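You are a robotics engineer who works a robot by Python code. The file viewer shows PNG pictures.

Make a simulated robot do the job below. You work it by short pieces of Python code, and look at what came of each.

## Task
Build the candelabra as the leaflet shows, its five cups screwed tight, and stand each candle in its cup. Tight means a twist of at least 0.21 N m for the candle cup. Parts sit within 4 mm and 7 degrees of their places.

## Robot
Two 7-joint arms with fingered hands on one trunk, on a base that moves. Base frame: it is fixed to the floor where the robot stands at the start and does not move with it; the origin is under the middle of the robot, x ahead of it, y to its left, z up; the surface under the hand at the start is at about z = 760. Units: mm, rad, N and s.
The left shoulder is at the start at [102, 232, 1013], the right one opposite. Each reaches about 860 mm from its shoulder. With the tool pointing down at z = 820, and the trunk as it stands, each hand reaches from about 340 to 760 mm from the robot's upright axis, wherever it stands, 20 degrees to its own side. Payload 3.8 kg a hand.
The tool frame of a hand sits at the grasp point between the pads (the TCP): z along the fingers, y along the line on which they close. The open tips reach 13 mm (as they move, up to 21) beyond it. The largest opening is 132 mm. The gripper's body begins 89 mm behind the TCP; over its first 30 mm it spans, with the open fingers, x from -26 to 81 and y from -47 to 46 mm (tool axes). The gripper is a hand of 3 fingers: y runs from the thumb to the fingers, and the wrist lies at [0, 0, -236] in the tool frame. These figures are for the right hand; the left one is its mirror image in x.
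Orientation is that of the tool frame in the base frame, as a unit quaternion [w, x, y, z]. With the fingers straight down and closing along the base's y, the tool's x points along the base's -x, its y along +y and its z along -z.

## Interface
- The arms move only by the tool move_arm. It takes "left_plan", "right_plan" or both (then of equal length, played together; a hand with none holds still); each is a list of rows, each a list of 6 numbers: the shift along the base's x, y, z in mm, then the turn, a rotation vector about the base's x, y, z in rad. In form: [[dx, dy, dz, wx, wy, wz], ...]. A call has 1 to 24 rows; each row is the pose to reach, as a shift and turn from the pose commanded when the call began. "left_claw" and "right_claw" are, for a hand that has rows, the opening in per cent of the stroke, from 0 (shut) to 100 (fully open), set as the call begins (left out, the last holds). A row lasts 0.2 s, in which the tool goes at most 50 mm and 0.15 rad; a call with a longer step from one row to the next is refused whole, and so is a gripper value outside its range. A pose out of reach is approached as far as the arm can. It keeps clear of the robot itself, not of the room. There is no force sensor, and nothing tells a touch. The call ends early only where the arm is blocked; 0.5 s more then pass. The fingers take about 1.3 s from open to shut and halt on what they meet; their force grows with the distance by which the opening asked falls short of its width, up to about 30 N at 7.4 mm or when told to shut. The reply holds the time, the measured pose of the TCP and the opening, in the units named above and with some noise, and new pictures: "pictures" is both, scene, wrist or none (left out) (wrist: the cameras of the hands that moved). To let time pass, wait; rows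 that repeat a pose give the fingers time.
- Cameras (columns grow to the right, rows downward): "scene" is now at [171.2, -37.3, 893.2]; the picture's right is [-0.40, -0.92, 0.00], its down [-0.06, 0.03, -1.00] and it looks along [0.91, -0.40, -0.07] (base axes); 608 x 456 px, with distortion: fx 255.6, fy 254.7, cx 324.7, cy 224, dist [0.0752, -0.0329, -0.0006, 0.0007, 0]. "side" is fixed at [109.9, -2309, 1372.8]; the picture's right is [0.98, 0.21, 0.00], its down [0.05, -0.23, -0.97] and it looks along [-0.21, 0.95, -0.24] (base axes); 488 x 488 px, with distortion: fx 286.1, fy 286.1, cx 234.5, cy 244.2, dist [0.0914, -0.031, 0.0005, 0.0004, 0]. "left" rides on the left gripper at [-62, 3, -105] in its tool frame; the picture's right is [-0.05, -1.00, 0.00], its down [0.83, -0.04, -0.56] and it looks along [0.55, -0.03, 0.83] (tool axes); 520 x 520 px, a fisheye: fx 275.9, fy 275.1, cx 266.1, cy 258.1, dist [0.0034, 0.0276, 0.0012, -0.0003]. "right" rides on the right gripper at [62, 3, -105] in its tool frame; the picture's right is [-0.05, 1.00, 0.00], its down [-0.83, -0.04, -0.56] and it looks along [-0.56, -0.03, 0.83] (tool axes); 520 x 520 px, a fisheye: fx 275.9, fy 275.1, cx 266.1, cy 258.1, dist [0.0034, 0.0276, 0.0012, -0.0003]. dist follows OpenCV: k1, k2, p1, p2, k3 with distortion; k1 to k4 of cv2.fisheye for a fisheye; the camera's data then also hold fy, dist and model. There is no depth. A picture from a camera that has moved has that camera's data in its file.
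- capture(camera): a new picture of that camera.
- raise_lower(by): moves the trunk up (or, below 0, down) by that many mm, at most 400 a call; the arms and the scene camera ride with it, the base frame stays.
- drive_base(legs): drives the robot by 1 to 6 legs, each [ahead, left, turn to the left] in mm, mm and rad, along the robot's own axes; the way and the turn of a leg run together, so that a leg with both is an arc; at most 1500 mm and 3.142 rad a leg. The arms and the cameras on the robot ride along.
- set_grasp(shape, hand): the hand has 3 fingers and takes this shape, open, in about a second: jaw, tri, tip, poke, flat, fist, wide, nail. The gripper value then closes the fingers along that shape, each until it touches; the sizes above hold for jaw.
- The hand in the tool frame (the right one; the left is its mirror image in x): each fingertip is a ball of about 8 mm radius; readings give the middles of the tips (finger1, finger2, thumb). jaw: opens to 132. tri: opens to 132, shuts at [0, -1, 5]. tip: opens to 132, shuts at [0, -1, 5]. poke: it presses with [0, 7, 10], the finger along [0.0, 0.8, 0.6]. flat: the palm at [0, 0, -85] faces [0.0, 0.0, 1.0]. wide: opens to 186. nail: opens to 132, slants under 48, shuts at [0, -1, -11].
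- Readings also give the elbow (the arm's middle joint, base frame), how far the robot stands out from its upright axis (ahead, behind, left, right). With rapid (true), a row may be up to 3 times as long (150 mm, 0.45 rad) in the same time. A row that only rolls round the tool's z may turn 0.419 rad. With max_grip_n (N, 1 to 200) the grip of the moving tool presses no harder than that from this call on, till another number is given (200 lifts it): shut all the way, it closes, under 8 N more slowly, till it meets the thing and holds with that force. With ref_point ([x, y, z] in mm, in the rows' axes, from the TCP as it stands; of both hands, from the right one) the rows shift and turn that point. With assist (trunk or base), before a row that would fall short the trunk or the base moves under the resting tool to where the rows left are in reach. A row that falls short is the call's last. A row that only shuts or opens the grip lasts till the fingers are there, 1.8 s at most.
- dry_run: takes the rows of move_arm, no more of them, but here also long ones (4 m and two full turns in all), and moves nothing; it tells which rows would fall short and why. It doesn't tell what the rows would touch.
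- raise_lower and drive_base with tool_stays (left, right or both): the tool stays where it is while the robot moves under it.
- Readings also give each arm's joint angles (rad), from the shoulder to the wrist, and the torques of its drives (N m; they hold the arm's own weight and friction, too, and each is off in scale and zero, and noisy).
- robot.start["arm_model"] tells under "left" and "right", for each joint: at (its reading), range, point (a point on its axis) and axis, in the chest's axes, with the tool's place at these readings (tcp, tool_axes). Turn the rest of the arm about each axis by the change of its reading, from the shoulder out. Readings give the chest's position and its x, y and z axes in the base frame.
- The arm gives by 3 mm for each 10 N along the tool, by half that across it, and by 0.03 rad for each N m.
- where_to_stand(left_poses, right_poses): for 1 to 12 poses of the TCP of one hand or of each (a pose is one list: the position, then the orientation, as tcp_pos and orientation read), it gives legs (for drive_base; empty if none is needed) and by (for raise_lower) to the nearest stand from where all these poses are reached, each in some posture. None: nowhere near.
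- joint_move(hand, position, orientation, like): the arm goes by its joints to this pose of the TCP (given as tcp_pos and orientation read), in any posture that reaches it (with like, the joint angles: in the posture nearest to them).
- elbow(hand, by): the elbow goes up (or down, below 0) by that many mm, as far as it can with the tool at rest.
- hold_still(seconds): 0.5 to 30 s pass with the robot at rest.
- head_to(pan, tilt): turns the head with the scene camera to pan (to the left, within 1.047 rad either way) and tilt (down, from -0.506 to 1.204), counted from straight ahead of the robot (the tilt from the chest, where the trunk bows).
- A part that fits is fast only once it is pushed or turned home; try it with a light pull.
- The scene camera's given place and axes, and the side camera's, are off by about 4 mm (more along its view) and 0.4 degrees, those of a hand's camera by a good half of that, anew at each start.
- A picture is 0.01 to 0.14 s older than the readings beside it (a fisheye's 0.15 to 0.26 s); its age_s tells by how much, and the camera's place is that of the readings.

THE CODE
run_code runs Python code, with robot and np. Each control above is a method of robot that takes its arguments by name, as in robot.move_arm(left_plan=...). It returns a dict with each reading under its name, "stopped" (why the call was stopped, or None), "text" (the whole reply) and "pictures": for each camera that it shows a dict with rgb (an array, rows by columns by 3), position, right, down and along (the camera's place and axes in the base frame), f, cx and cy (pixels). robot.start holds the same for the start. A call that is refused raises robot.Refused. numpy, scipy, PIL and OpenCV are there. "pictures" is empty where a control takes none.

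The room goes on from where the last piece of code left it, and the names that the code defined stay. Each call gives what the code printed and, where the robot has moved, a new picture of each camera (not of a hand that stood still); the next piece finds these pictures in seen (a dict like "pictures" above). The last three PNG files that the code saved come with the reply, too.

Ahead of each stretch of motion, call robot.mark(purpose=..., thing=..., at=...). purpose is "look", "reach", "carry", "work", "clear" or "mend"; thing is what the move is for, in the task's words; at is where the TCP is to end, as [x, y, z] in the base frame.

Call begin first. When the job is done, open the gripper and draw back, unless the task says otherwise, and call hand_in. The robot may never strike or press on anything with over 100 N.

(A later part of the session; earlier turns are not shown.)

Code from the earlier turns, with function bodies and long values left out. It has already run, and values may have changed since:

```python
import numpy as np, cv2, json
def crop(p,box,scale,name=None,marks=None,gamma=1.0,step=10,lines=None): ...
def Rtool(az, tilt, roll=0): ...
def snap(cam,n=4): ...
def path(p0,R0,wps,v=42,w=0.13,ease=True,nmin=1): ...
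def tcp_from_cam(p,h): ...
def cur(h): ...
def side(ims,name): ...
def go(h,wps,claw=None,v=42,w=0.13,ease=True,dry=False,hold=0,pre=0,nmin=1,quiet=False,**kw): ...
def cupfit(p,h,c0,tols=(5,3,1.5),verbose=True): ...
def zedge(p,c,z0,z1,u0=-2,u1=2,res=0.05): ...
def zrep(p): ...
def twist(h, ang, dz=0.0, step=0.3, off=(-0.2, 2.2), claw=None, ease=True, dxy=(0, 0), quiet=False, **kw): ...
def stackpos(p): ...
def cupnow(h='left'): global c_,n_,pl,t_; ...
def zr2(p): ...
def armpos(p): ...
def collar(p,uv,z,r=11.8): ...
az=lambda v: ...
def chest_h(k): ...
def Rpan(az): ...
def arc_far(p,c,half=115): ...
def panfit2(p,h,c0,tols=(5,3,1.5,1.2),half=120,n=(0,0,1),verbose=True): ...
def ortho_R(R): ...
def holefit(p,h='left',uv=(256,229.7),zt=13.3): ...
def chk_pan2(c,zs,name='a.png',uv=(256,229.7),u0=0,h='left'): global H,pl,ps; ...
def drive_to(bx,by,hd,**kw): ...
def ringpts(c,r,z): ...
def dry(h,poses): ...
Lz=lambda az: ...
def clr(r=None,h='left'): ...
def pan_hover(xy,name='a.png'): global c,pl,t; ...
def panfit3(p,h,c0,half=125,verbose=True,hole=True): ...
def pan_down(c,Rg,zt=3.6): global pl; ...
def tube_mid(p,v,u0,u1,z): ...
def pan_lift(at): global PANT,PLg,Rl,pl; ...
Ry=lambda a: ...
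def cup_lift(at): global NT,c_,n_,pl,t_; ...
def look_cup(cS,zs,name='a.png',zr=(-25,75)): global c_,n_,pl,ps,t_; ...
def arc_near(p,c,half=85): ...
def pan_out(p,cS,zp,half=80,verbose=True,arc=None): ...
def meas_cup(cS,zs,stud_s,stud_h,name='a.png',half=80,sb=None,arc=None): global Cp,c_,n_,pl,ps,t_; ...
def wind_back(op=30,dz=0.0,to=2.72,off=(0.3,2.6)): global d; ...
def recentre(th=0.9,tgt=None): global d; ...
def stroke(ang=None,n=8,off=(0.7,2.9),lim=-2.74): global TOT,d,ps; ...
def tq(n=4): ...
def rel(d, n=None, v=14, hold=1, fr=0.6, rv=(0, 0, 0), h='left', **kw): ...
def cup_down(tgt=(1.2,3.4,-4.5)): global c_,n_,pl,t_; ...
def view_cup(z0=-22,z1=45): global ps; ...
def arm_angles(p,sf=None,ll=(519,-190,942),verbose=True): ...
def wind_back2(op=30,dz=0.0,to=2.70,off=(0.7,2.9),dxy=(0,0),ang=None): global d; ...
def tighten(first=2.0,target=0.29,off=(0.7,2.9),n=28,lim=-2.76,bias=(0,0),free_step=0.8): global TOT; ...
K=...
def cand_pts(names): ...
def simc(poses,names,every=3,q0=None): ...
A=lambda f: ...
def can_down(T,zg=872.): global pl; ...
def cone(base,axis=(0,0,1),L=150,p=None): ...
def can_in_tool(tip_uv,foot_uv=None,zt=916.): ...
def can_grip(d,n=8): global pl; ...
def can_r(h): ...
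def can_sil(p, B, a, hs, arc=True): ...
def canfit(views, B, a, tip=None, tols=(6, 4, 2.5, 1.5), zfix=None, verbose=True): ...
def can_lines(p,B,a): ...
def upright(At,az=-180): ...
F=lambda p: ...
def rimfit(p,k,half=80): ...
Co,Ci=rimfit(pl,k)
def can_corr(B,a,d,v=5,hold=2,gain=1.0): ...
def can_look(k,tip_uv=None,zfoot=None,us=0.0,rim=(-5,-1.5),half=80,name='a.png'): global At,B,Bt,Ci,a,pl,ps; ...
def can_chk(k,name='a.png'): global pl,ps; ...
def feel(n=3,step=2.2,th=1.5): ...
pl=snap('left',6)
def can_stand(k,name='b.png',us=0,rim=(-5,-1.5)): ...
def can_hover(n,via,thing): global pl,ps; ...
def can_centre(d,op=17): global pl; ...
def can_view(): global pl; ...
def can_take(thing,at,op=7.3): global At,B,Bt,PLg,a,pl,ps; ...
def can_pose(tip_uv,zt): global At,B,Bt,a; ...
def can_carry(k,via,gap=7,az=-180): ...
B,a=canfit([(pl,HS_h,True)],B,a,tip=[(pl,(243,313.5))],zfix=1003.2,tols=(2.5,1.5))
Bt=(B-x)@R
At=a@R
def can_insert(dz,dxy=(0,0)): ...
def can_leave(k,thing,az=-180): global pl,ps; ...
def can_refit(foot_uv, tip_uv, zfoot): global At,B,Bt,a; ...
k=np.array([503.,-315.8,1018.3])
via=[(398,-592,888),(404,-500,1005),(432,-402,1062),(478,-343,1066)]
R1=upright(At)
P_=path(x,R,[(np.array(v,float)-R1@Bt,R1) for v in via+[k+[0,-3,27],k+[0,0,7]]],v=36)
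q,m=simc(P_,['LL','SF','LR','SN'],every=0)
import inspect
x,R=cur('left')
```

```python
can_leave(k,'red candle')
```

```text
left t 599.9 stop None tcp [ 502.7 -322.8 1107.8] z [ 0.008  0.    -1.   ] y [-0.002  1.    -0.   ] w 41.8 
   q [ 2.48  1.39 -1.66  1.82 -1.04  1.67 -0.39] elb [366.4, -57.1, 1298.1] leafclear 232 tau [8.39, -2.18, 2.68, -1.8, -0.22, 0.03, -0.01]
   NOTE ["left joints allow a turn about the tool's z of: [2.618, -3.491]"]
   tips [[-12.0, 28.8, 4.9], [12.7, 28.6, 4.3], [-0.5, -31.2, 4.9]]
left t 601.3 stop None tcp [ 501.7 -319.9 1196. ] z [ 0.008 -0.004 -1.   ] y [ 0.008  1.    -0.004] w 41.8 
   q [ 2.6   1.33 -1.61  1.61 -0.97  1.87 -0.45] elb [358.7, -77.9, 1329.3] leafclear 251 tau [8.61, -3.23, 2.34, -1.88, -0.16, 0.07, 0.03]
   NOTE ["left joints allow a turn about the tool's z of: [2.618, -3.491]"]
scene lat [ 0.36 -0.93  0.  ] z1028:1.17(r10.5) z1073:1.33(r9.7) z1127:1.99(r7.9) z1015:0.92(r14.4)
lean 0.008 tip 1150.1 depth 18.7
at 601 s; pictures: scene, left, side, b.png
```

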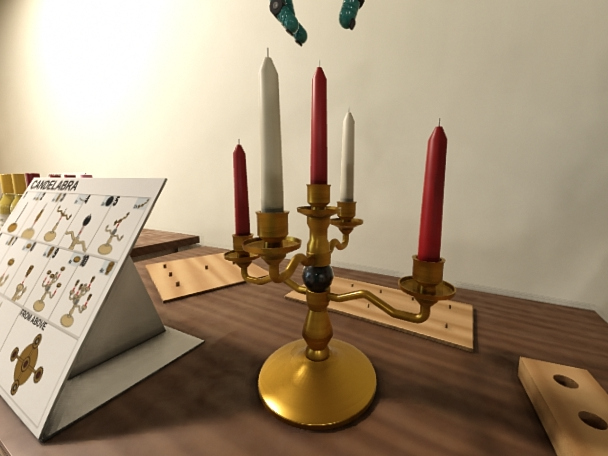

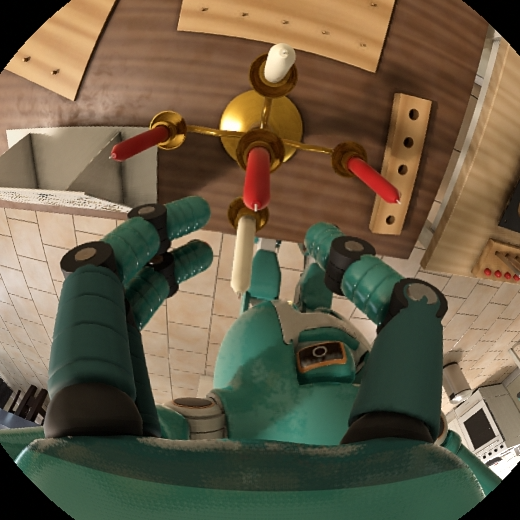

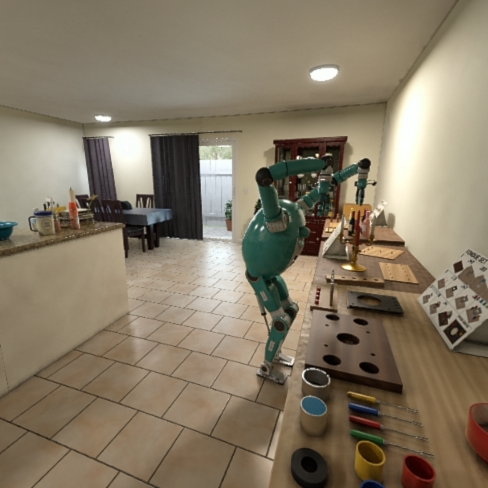

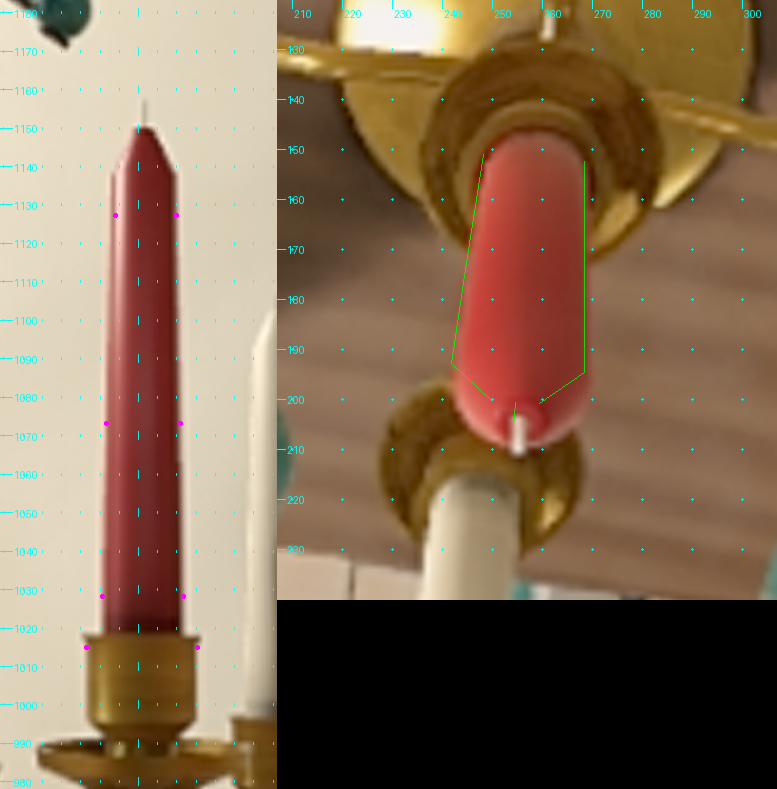

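```python
ps=snap('scene',12)
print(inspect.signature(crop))
side([crop(ps,(0,170,175,440),4.0,gamma=0.9)],'a.png')
x,R=cur('left')
tgt=np.array([400.,-130.,1230.])
go('left',[(x+[-25,45,25],R),(tgt,Rtool(-180,0,180))],dry=True)
import glob,os
print(sorted(glob.glob('*.png'),key=os.path.getmtime)[-30:])
```

```text
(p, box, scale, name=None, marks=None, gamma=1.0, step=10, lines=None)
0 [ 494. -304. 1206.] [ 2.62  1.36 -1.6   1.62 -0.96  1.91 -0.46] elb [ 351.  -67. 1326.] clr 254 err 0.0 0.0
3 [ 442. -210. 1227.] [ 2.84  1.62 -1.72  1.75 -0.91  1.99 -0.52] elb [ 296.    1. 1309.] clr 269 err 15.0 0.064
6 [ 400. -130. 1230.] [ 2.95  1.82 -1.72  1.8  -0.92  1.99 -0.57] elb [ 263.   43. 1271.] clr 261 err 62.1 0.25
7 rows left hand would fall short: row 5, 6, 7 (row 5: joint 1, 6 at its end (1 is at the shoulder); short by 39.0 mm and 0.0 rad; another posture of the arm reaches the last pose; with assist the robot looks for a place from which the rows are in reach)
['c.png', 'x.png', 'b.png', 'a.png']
at 601 s; pictures: scene, side, a.png
```

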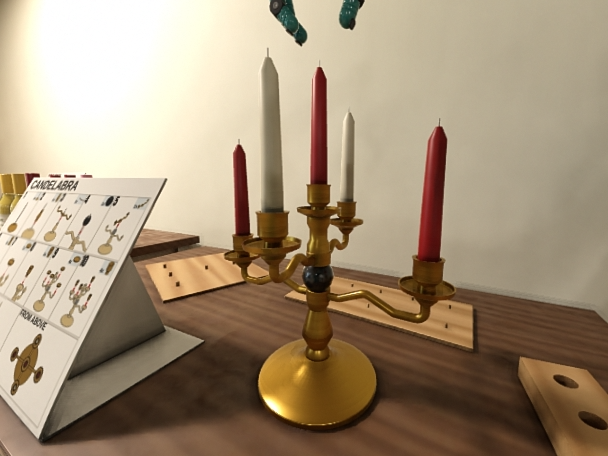

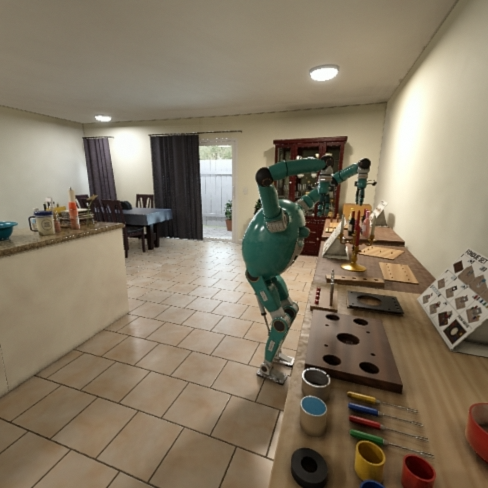

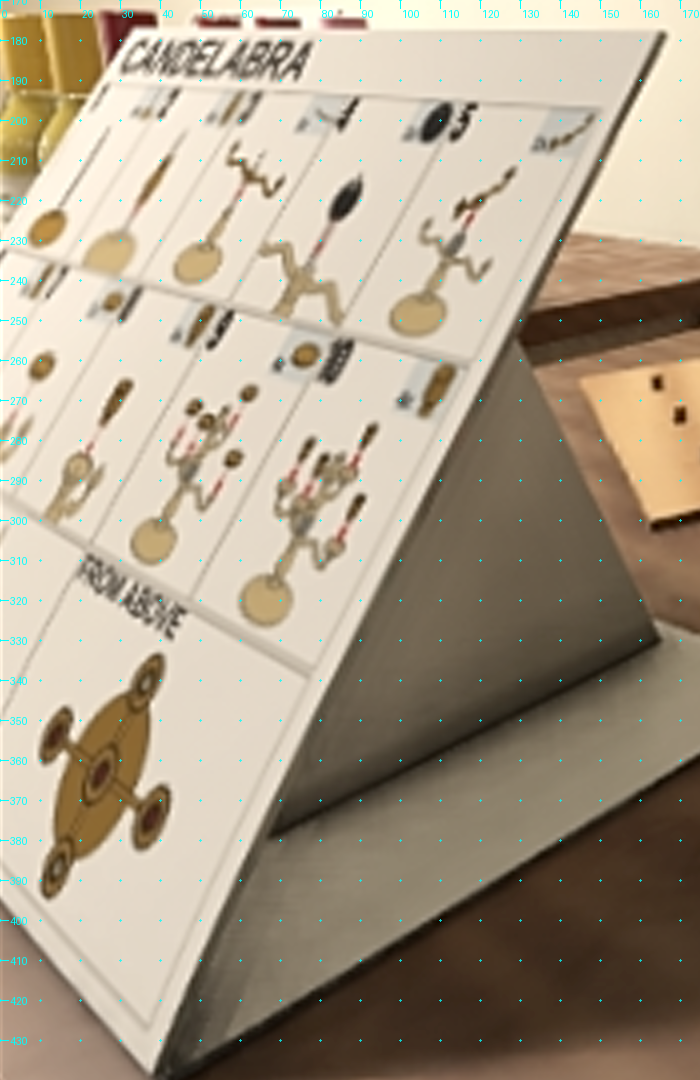

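```python
x,R=cur('left')
for tgt,az in [((440,-500,1235),-180),((420,-480,1235),-180),((400,-470,1235),-180),((520,-140,1215),-180),((480,-130,1205),-180)]:
    tgt=np.array(tgt,float); print(tgt)
    go('left',[(x+(tgt-x)*[0.3,0.3,0.6],R),(tgt,Rtool(az,0,180))],dry=True)
```

```text
[ 440. -500. 1235.]
0 [ 496. -338. 1205.] [ 2.61  1.28 -1.6   1.58 -0.95  1.88 -0.42] elb [ 361.  -92. 1334.] clr 255 err 0.0 0.0
3 [ 459. -446. 1232.] [ 2.67  0.99 -1.57  1.43 -0.85  1.85 -0.25] elb [ 367. -180. 1365.] clr 278 err 0.0 0.0
5 [ 440. -500. 1235.] [ 2.69  0.84 -1.56  1.33 -0.83  1.84 -0.19] elb [ 364. -228. 1373.] clr 289 err 0.0 0.0
6 rows every row is in reach
[ 420. -480. 1235.]
0 [ 494. -336. 1205.] [ 2.61  1.29 -1.6   1.59 -0.94  1.88 -0.42] elb [ 360.  -89. 1333.] clr 255 err 0.0 0.0
3 [ 445. -432. 1232.] [ 2.69  1.04 -1.56  1.51 -0.83  1.85 -0.22] elb [ 363. -162. 1366.] clr 278 err 0.0 0.0
5 [ 420. -480. 1235.] [ 2.71  0.92 -1.55  1.46 -0.8   1.82 -0.14] elb [ 360. -203. 1377.] clr 288 err 0.0 0.0
6 rows every row is in reach
[ 400. -470. 1235.]
0 [ 492. -335. 1205.] [ 2.62  1.29 -1.6   1.6  -0.94  1.88 -0.41] elb [ 359.  -88. 1333.] clr 255 err 0.0 0.0
3 [ 431. -425. 1232.] [ 2.71  1.08 -1.56  1.57 -0.81  1.84 -0.19] elb [ 358. -152. 1367.] clr 278 err 0.0 0.0
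5 [ 400. -470. 1235.] [ 2.74  0.96 -1.54  1.54 -0.77  1.81 -0.09] elb [ 354. -189. 1380.] clr 289 err 0.0 0.0
6 rows every row is in reach
[ 520. -140. 1215.]
0 [ 504. -300. 1201.] [ 2.6   1.36 -1.61  1.6  -0.98  1.9  -0.49] elb [ 353.  -66. 1323.] clr 251 err 0.0 0.0
3 [ 515. -192. 1213.] [ 2.68  1.56 -1.7   1.53 -1.06  1.99 -0.74] elb [ 320.  -15. 1306.] clr 256 err 8.0 0.034
5 [ 520. -140. 1215.] [ 2.84  1.62 -1.92  1.47 -1.09  1.99 -0.9 ] elb [ 300.    1. 1306.] clr 249 err 11.7 0.05
6 rows every row is in reach
[ 480. -130. 1205.]
0 [ 500. -299. 1198.] [ 2.6   1.38 -1.61  1.63 -0.97  1.89 -0.48] elb [ 351.  -63. 1322.] clr 251 err 0.0 0.0
3 [ 486. -185. 1204.] [ 2.69  1.64 -1.68  1.67 -1.03  1.99 -0.67] elb [ 306.    5. 1294.] clr 242 err 10.0 0.042
5 [ 480. -130. 1205.] [ 2.89  1.74 -1.89  1.64 -1.08  1.99 -0.8 ] elb [ 280.   27. 1284.] clr 232 err 22.7 0.096
6 rows left hand would fall short: row 5, 6 (row 5: joint 1, 6 at its end (1 is at the shoulder); short by 9.0 mm and 0.0 rad; another posture of the arm reaches the last pose; with assist the robot looks for a place from which the rows are in reach)
at 601 s; pictures: scene, side
```

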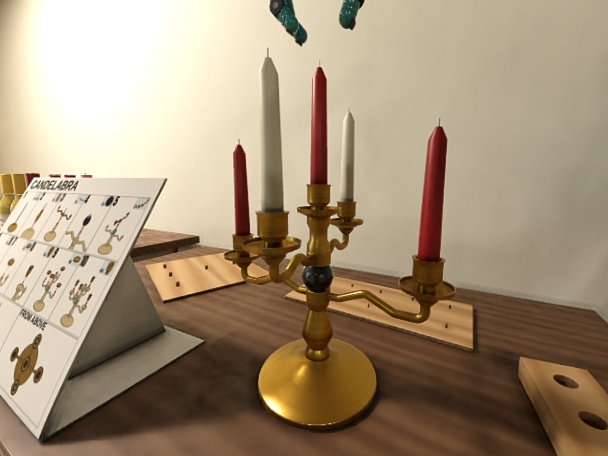

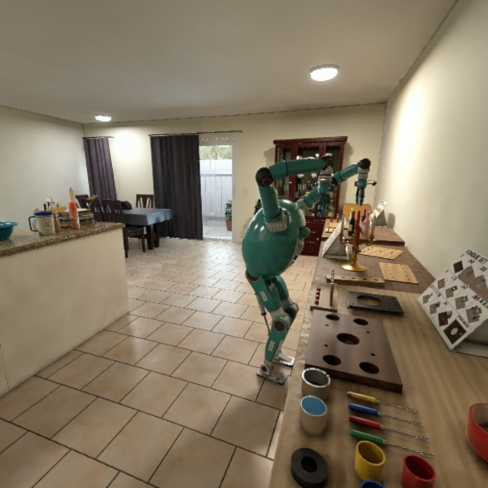

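```python
x,R=cur('left'); tgt=np.array([400.,-470.,1235.])
robot.mark(purpose='clear',thing='candelabra',at=[float(v) for v in tgt])
r=go('left',[(x+(tgt-x)*[0.3,0.3,0.6],R),(tgt,Rtool(-180,0,180))],claw=100)
pl=snap('left',6); ps=snap('scene',12)
side([crop(ps,(205,35,475,440),2.6,gamma=0.8,step=20)],'a.png')
print(K)
```

```text
left t 602.9 stop None tcp [ 400.3 -472.5 1236.9] z [-0.006  0.002 -1.   ] y [-0.004  1.     0.002] w 131.0 
   q [ 2.74  0.95 -1.55  1.53 -0.76  1.81 -0.09] elb [353.7, -190.0, 1382.6] leafclear 290 tau [8.91, 0.07, 1.43, -2.83, -0.24, 0.09, 0.0]
   NOTE ["left joints allow a turn about the tool's z of: [2.967, -3.142]"]
{'SN': array([ 413. , -305.5,  992.5]), 'C': array([ 502.5, -316.7, 1018.3]), 'SF': array([ 592. , -328.3,  992.5]), 'LR': array([ 486.5, -446.5,  942. ]), 'LL': array([ 518.3, -188.3,  942. ])}
at 603 s; pictures: scene, left, side, a.png
```

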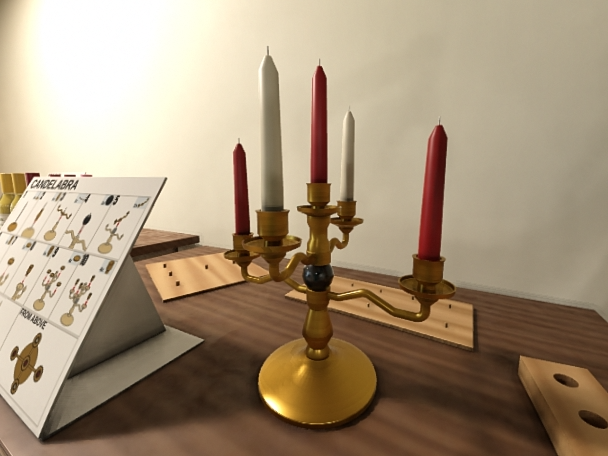

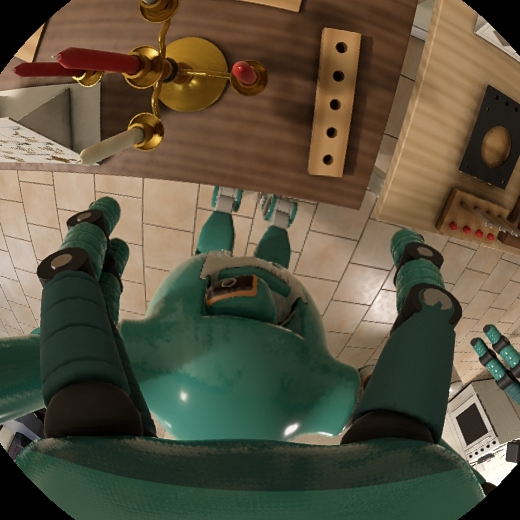

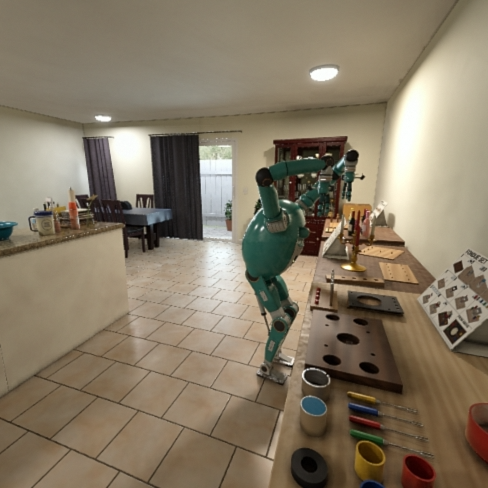

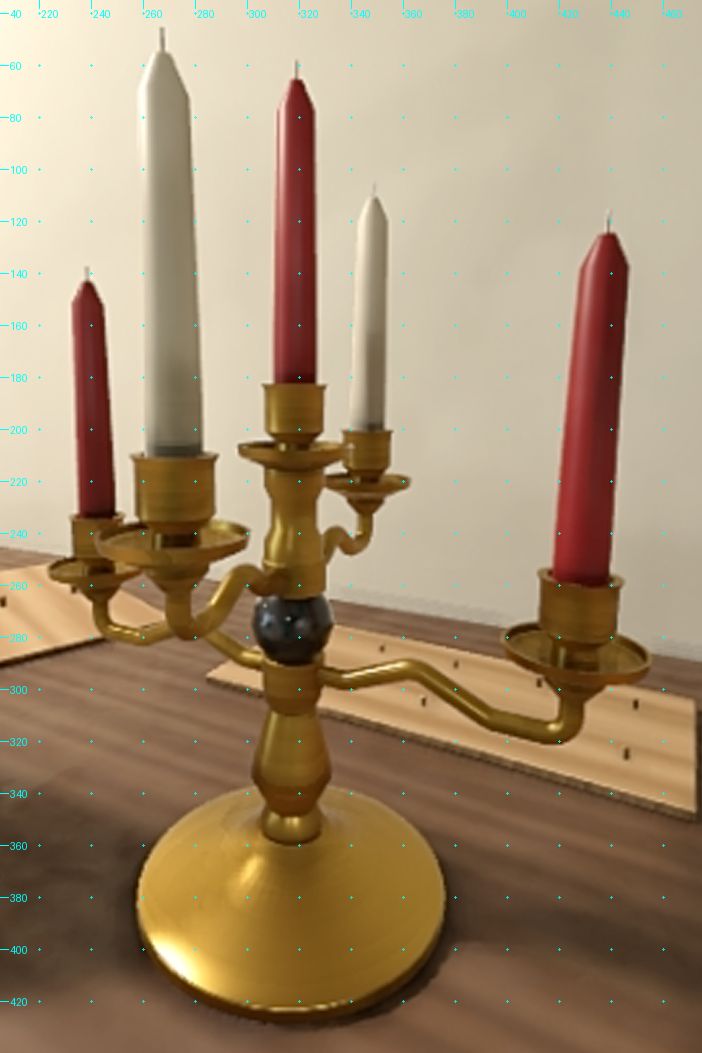

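```python
ims=[]
for n in ['LL','SN','C','SF','LR']:
    print(n)
    try: ims.append(can_stand(K[n],us=1))
    except Exception as e: print('err',e)
side(ims,'a.png')
```

```text
LL
scene lat [ 0.61 -0.79  0.  ] z952:0.72(r10.1) z997:0.79(r9.4) z1051:0.85(r8.5) z939:0.51(r14.2)
lean 0.001 tip 1073.0 depth 19.5
SN
scene lat [ 0.52 -0.85  0.  ] z1002:-0.34(r10.2) z1048:0.06(r9.1) z1102:1.21(r7.1) z989:-0.38(r14.6)
lean 0.016 tip 1123.6 depth 19.4
C
scene lat [ 0.36 -0.93  0.  ] z1028:0.50(r10.3) z1073:0.67(r9.7) z1127:0.55(r8.6) z1015:0.20(r14.5)
lean 0.0 tip 1149.6 depth 19.2
SF
scene lat [ 0.26 -0.97  0.  ] z1002:1.65(r9.4) z1048:0.90(r10.1) z1102:3.37(r6.7) z989:0.79(r14.6)
lean 0.017 tip 1122.8 depth 20.2
LR
scene lat [-0.05 -1.    0.  ] z952:0.30(r10.4) z997:0.30(r9.7) z1051:0.40(r8.5) z939:0.02(r14.9)
lean 0.001 tip 1073.1 depth 19.4
at 603 s; pictures: a.png
```

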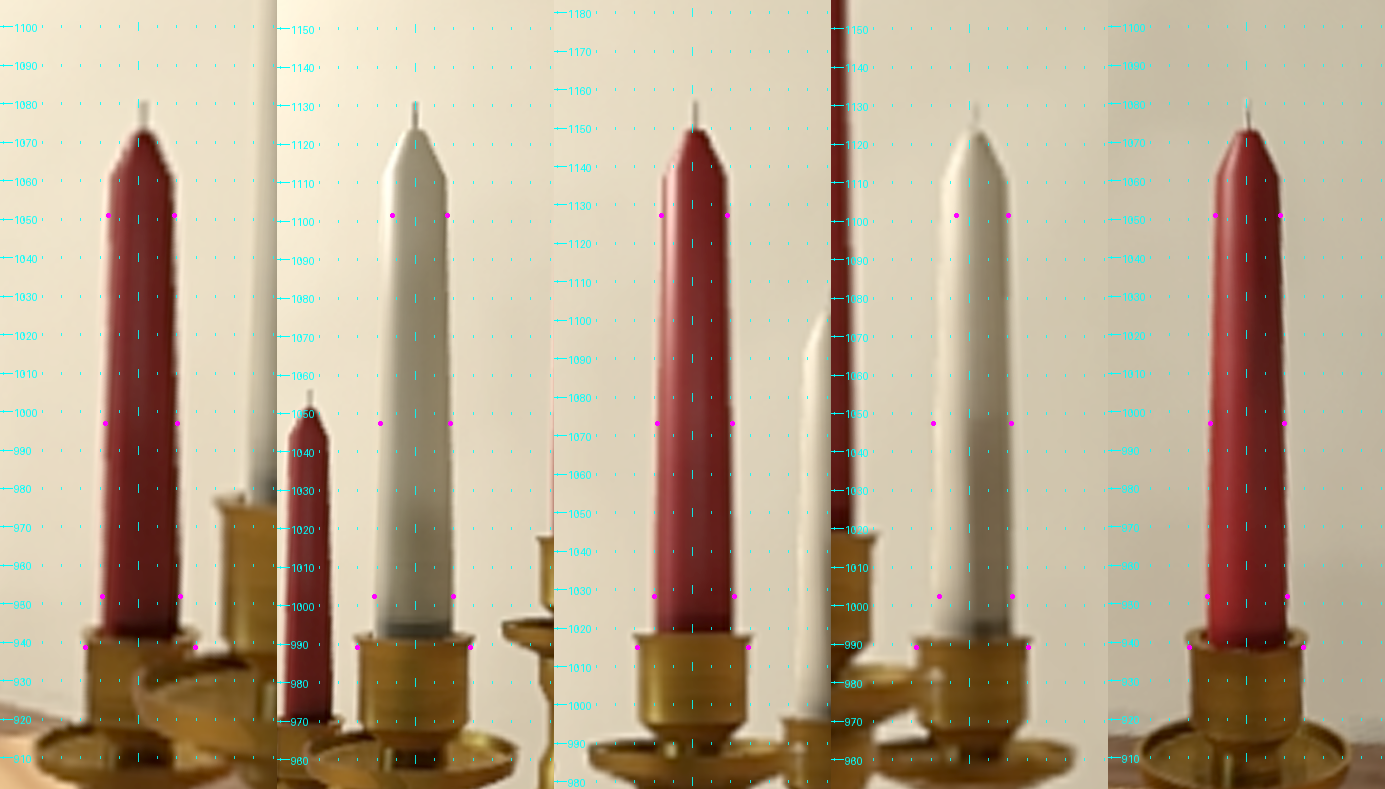

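Request:
hand_in()

```text
Handed in.
```

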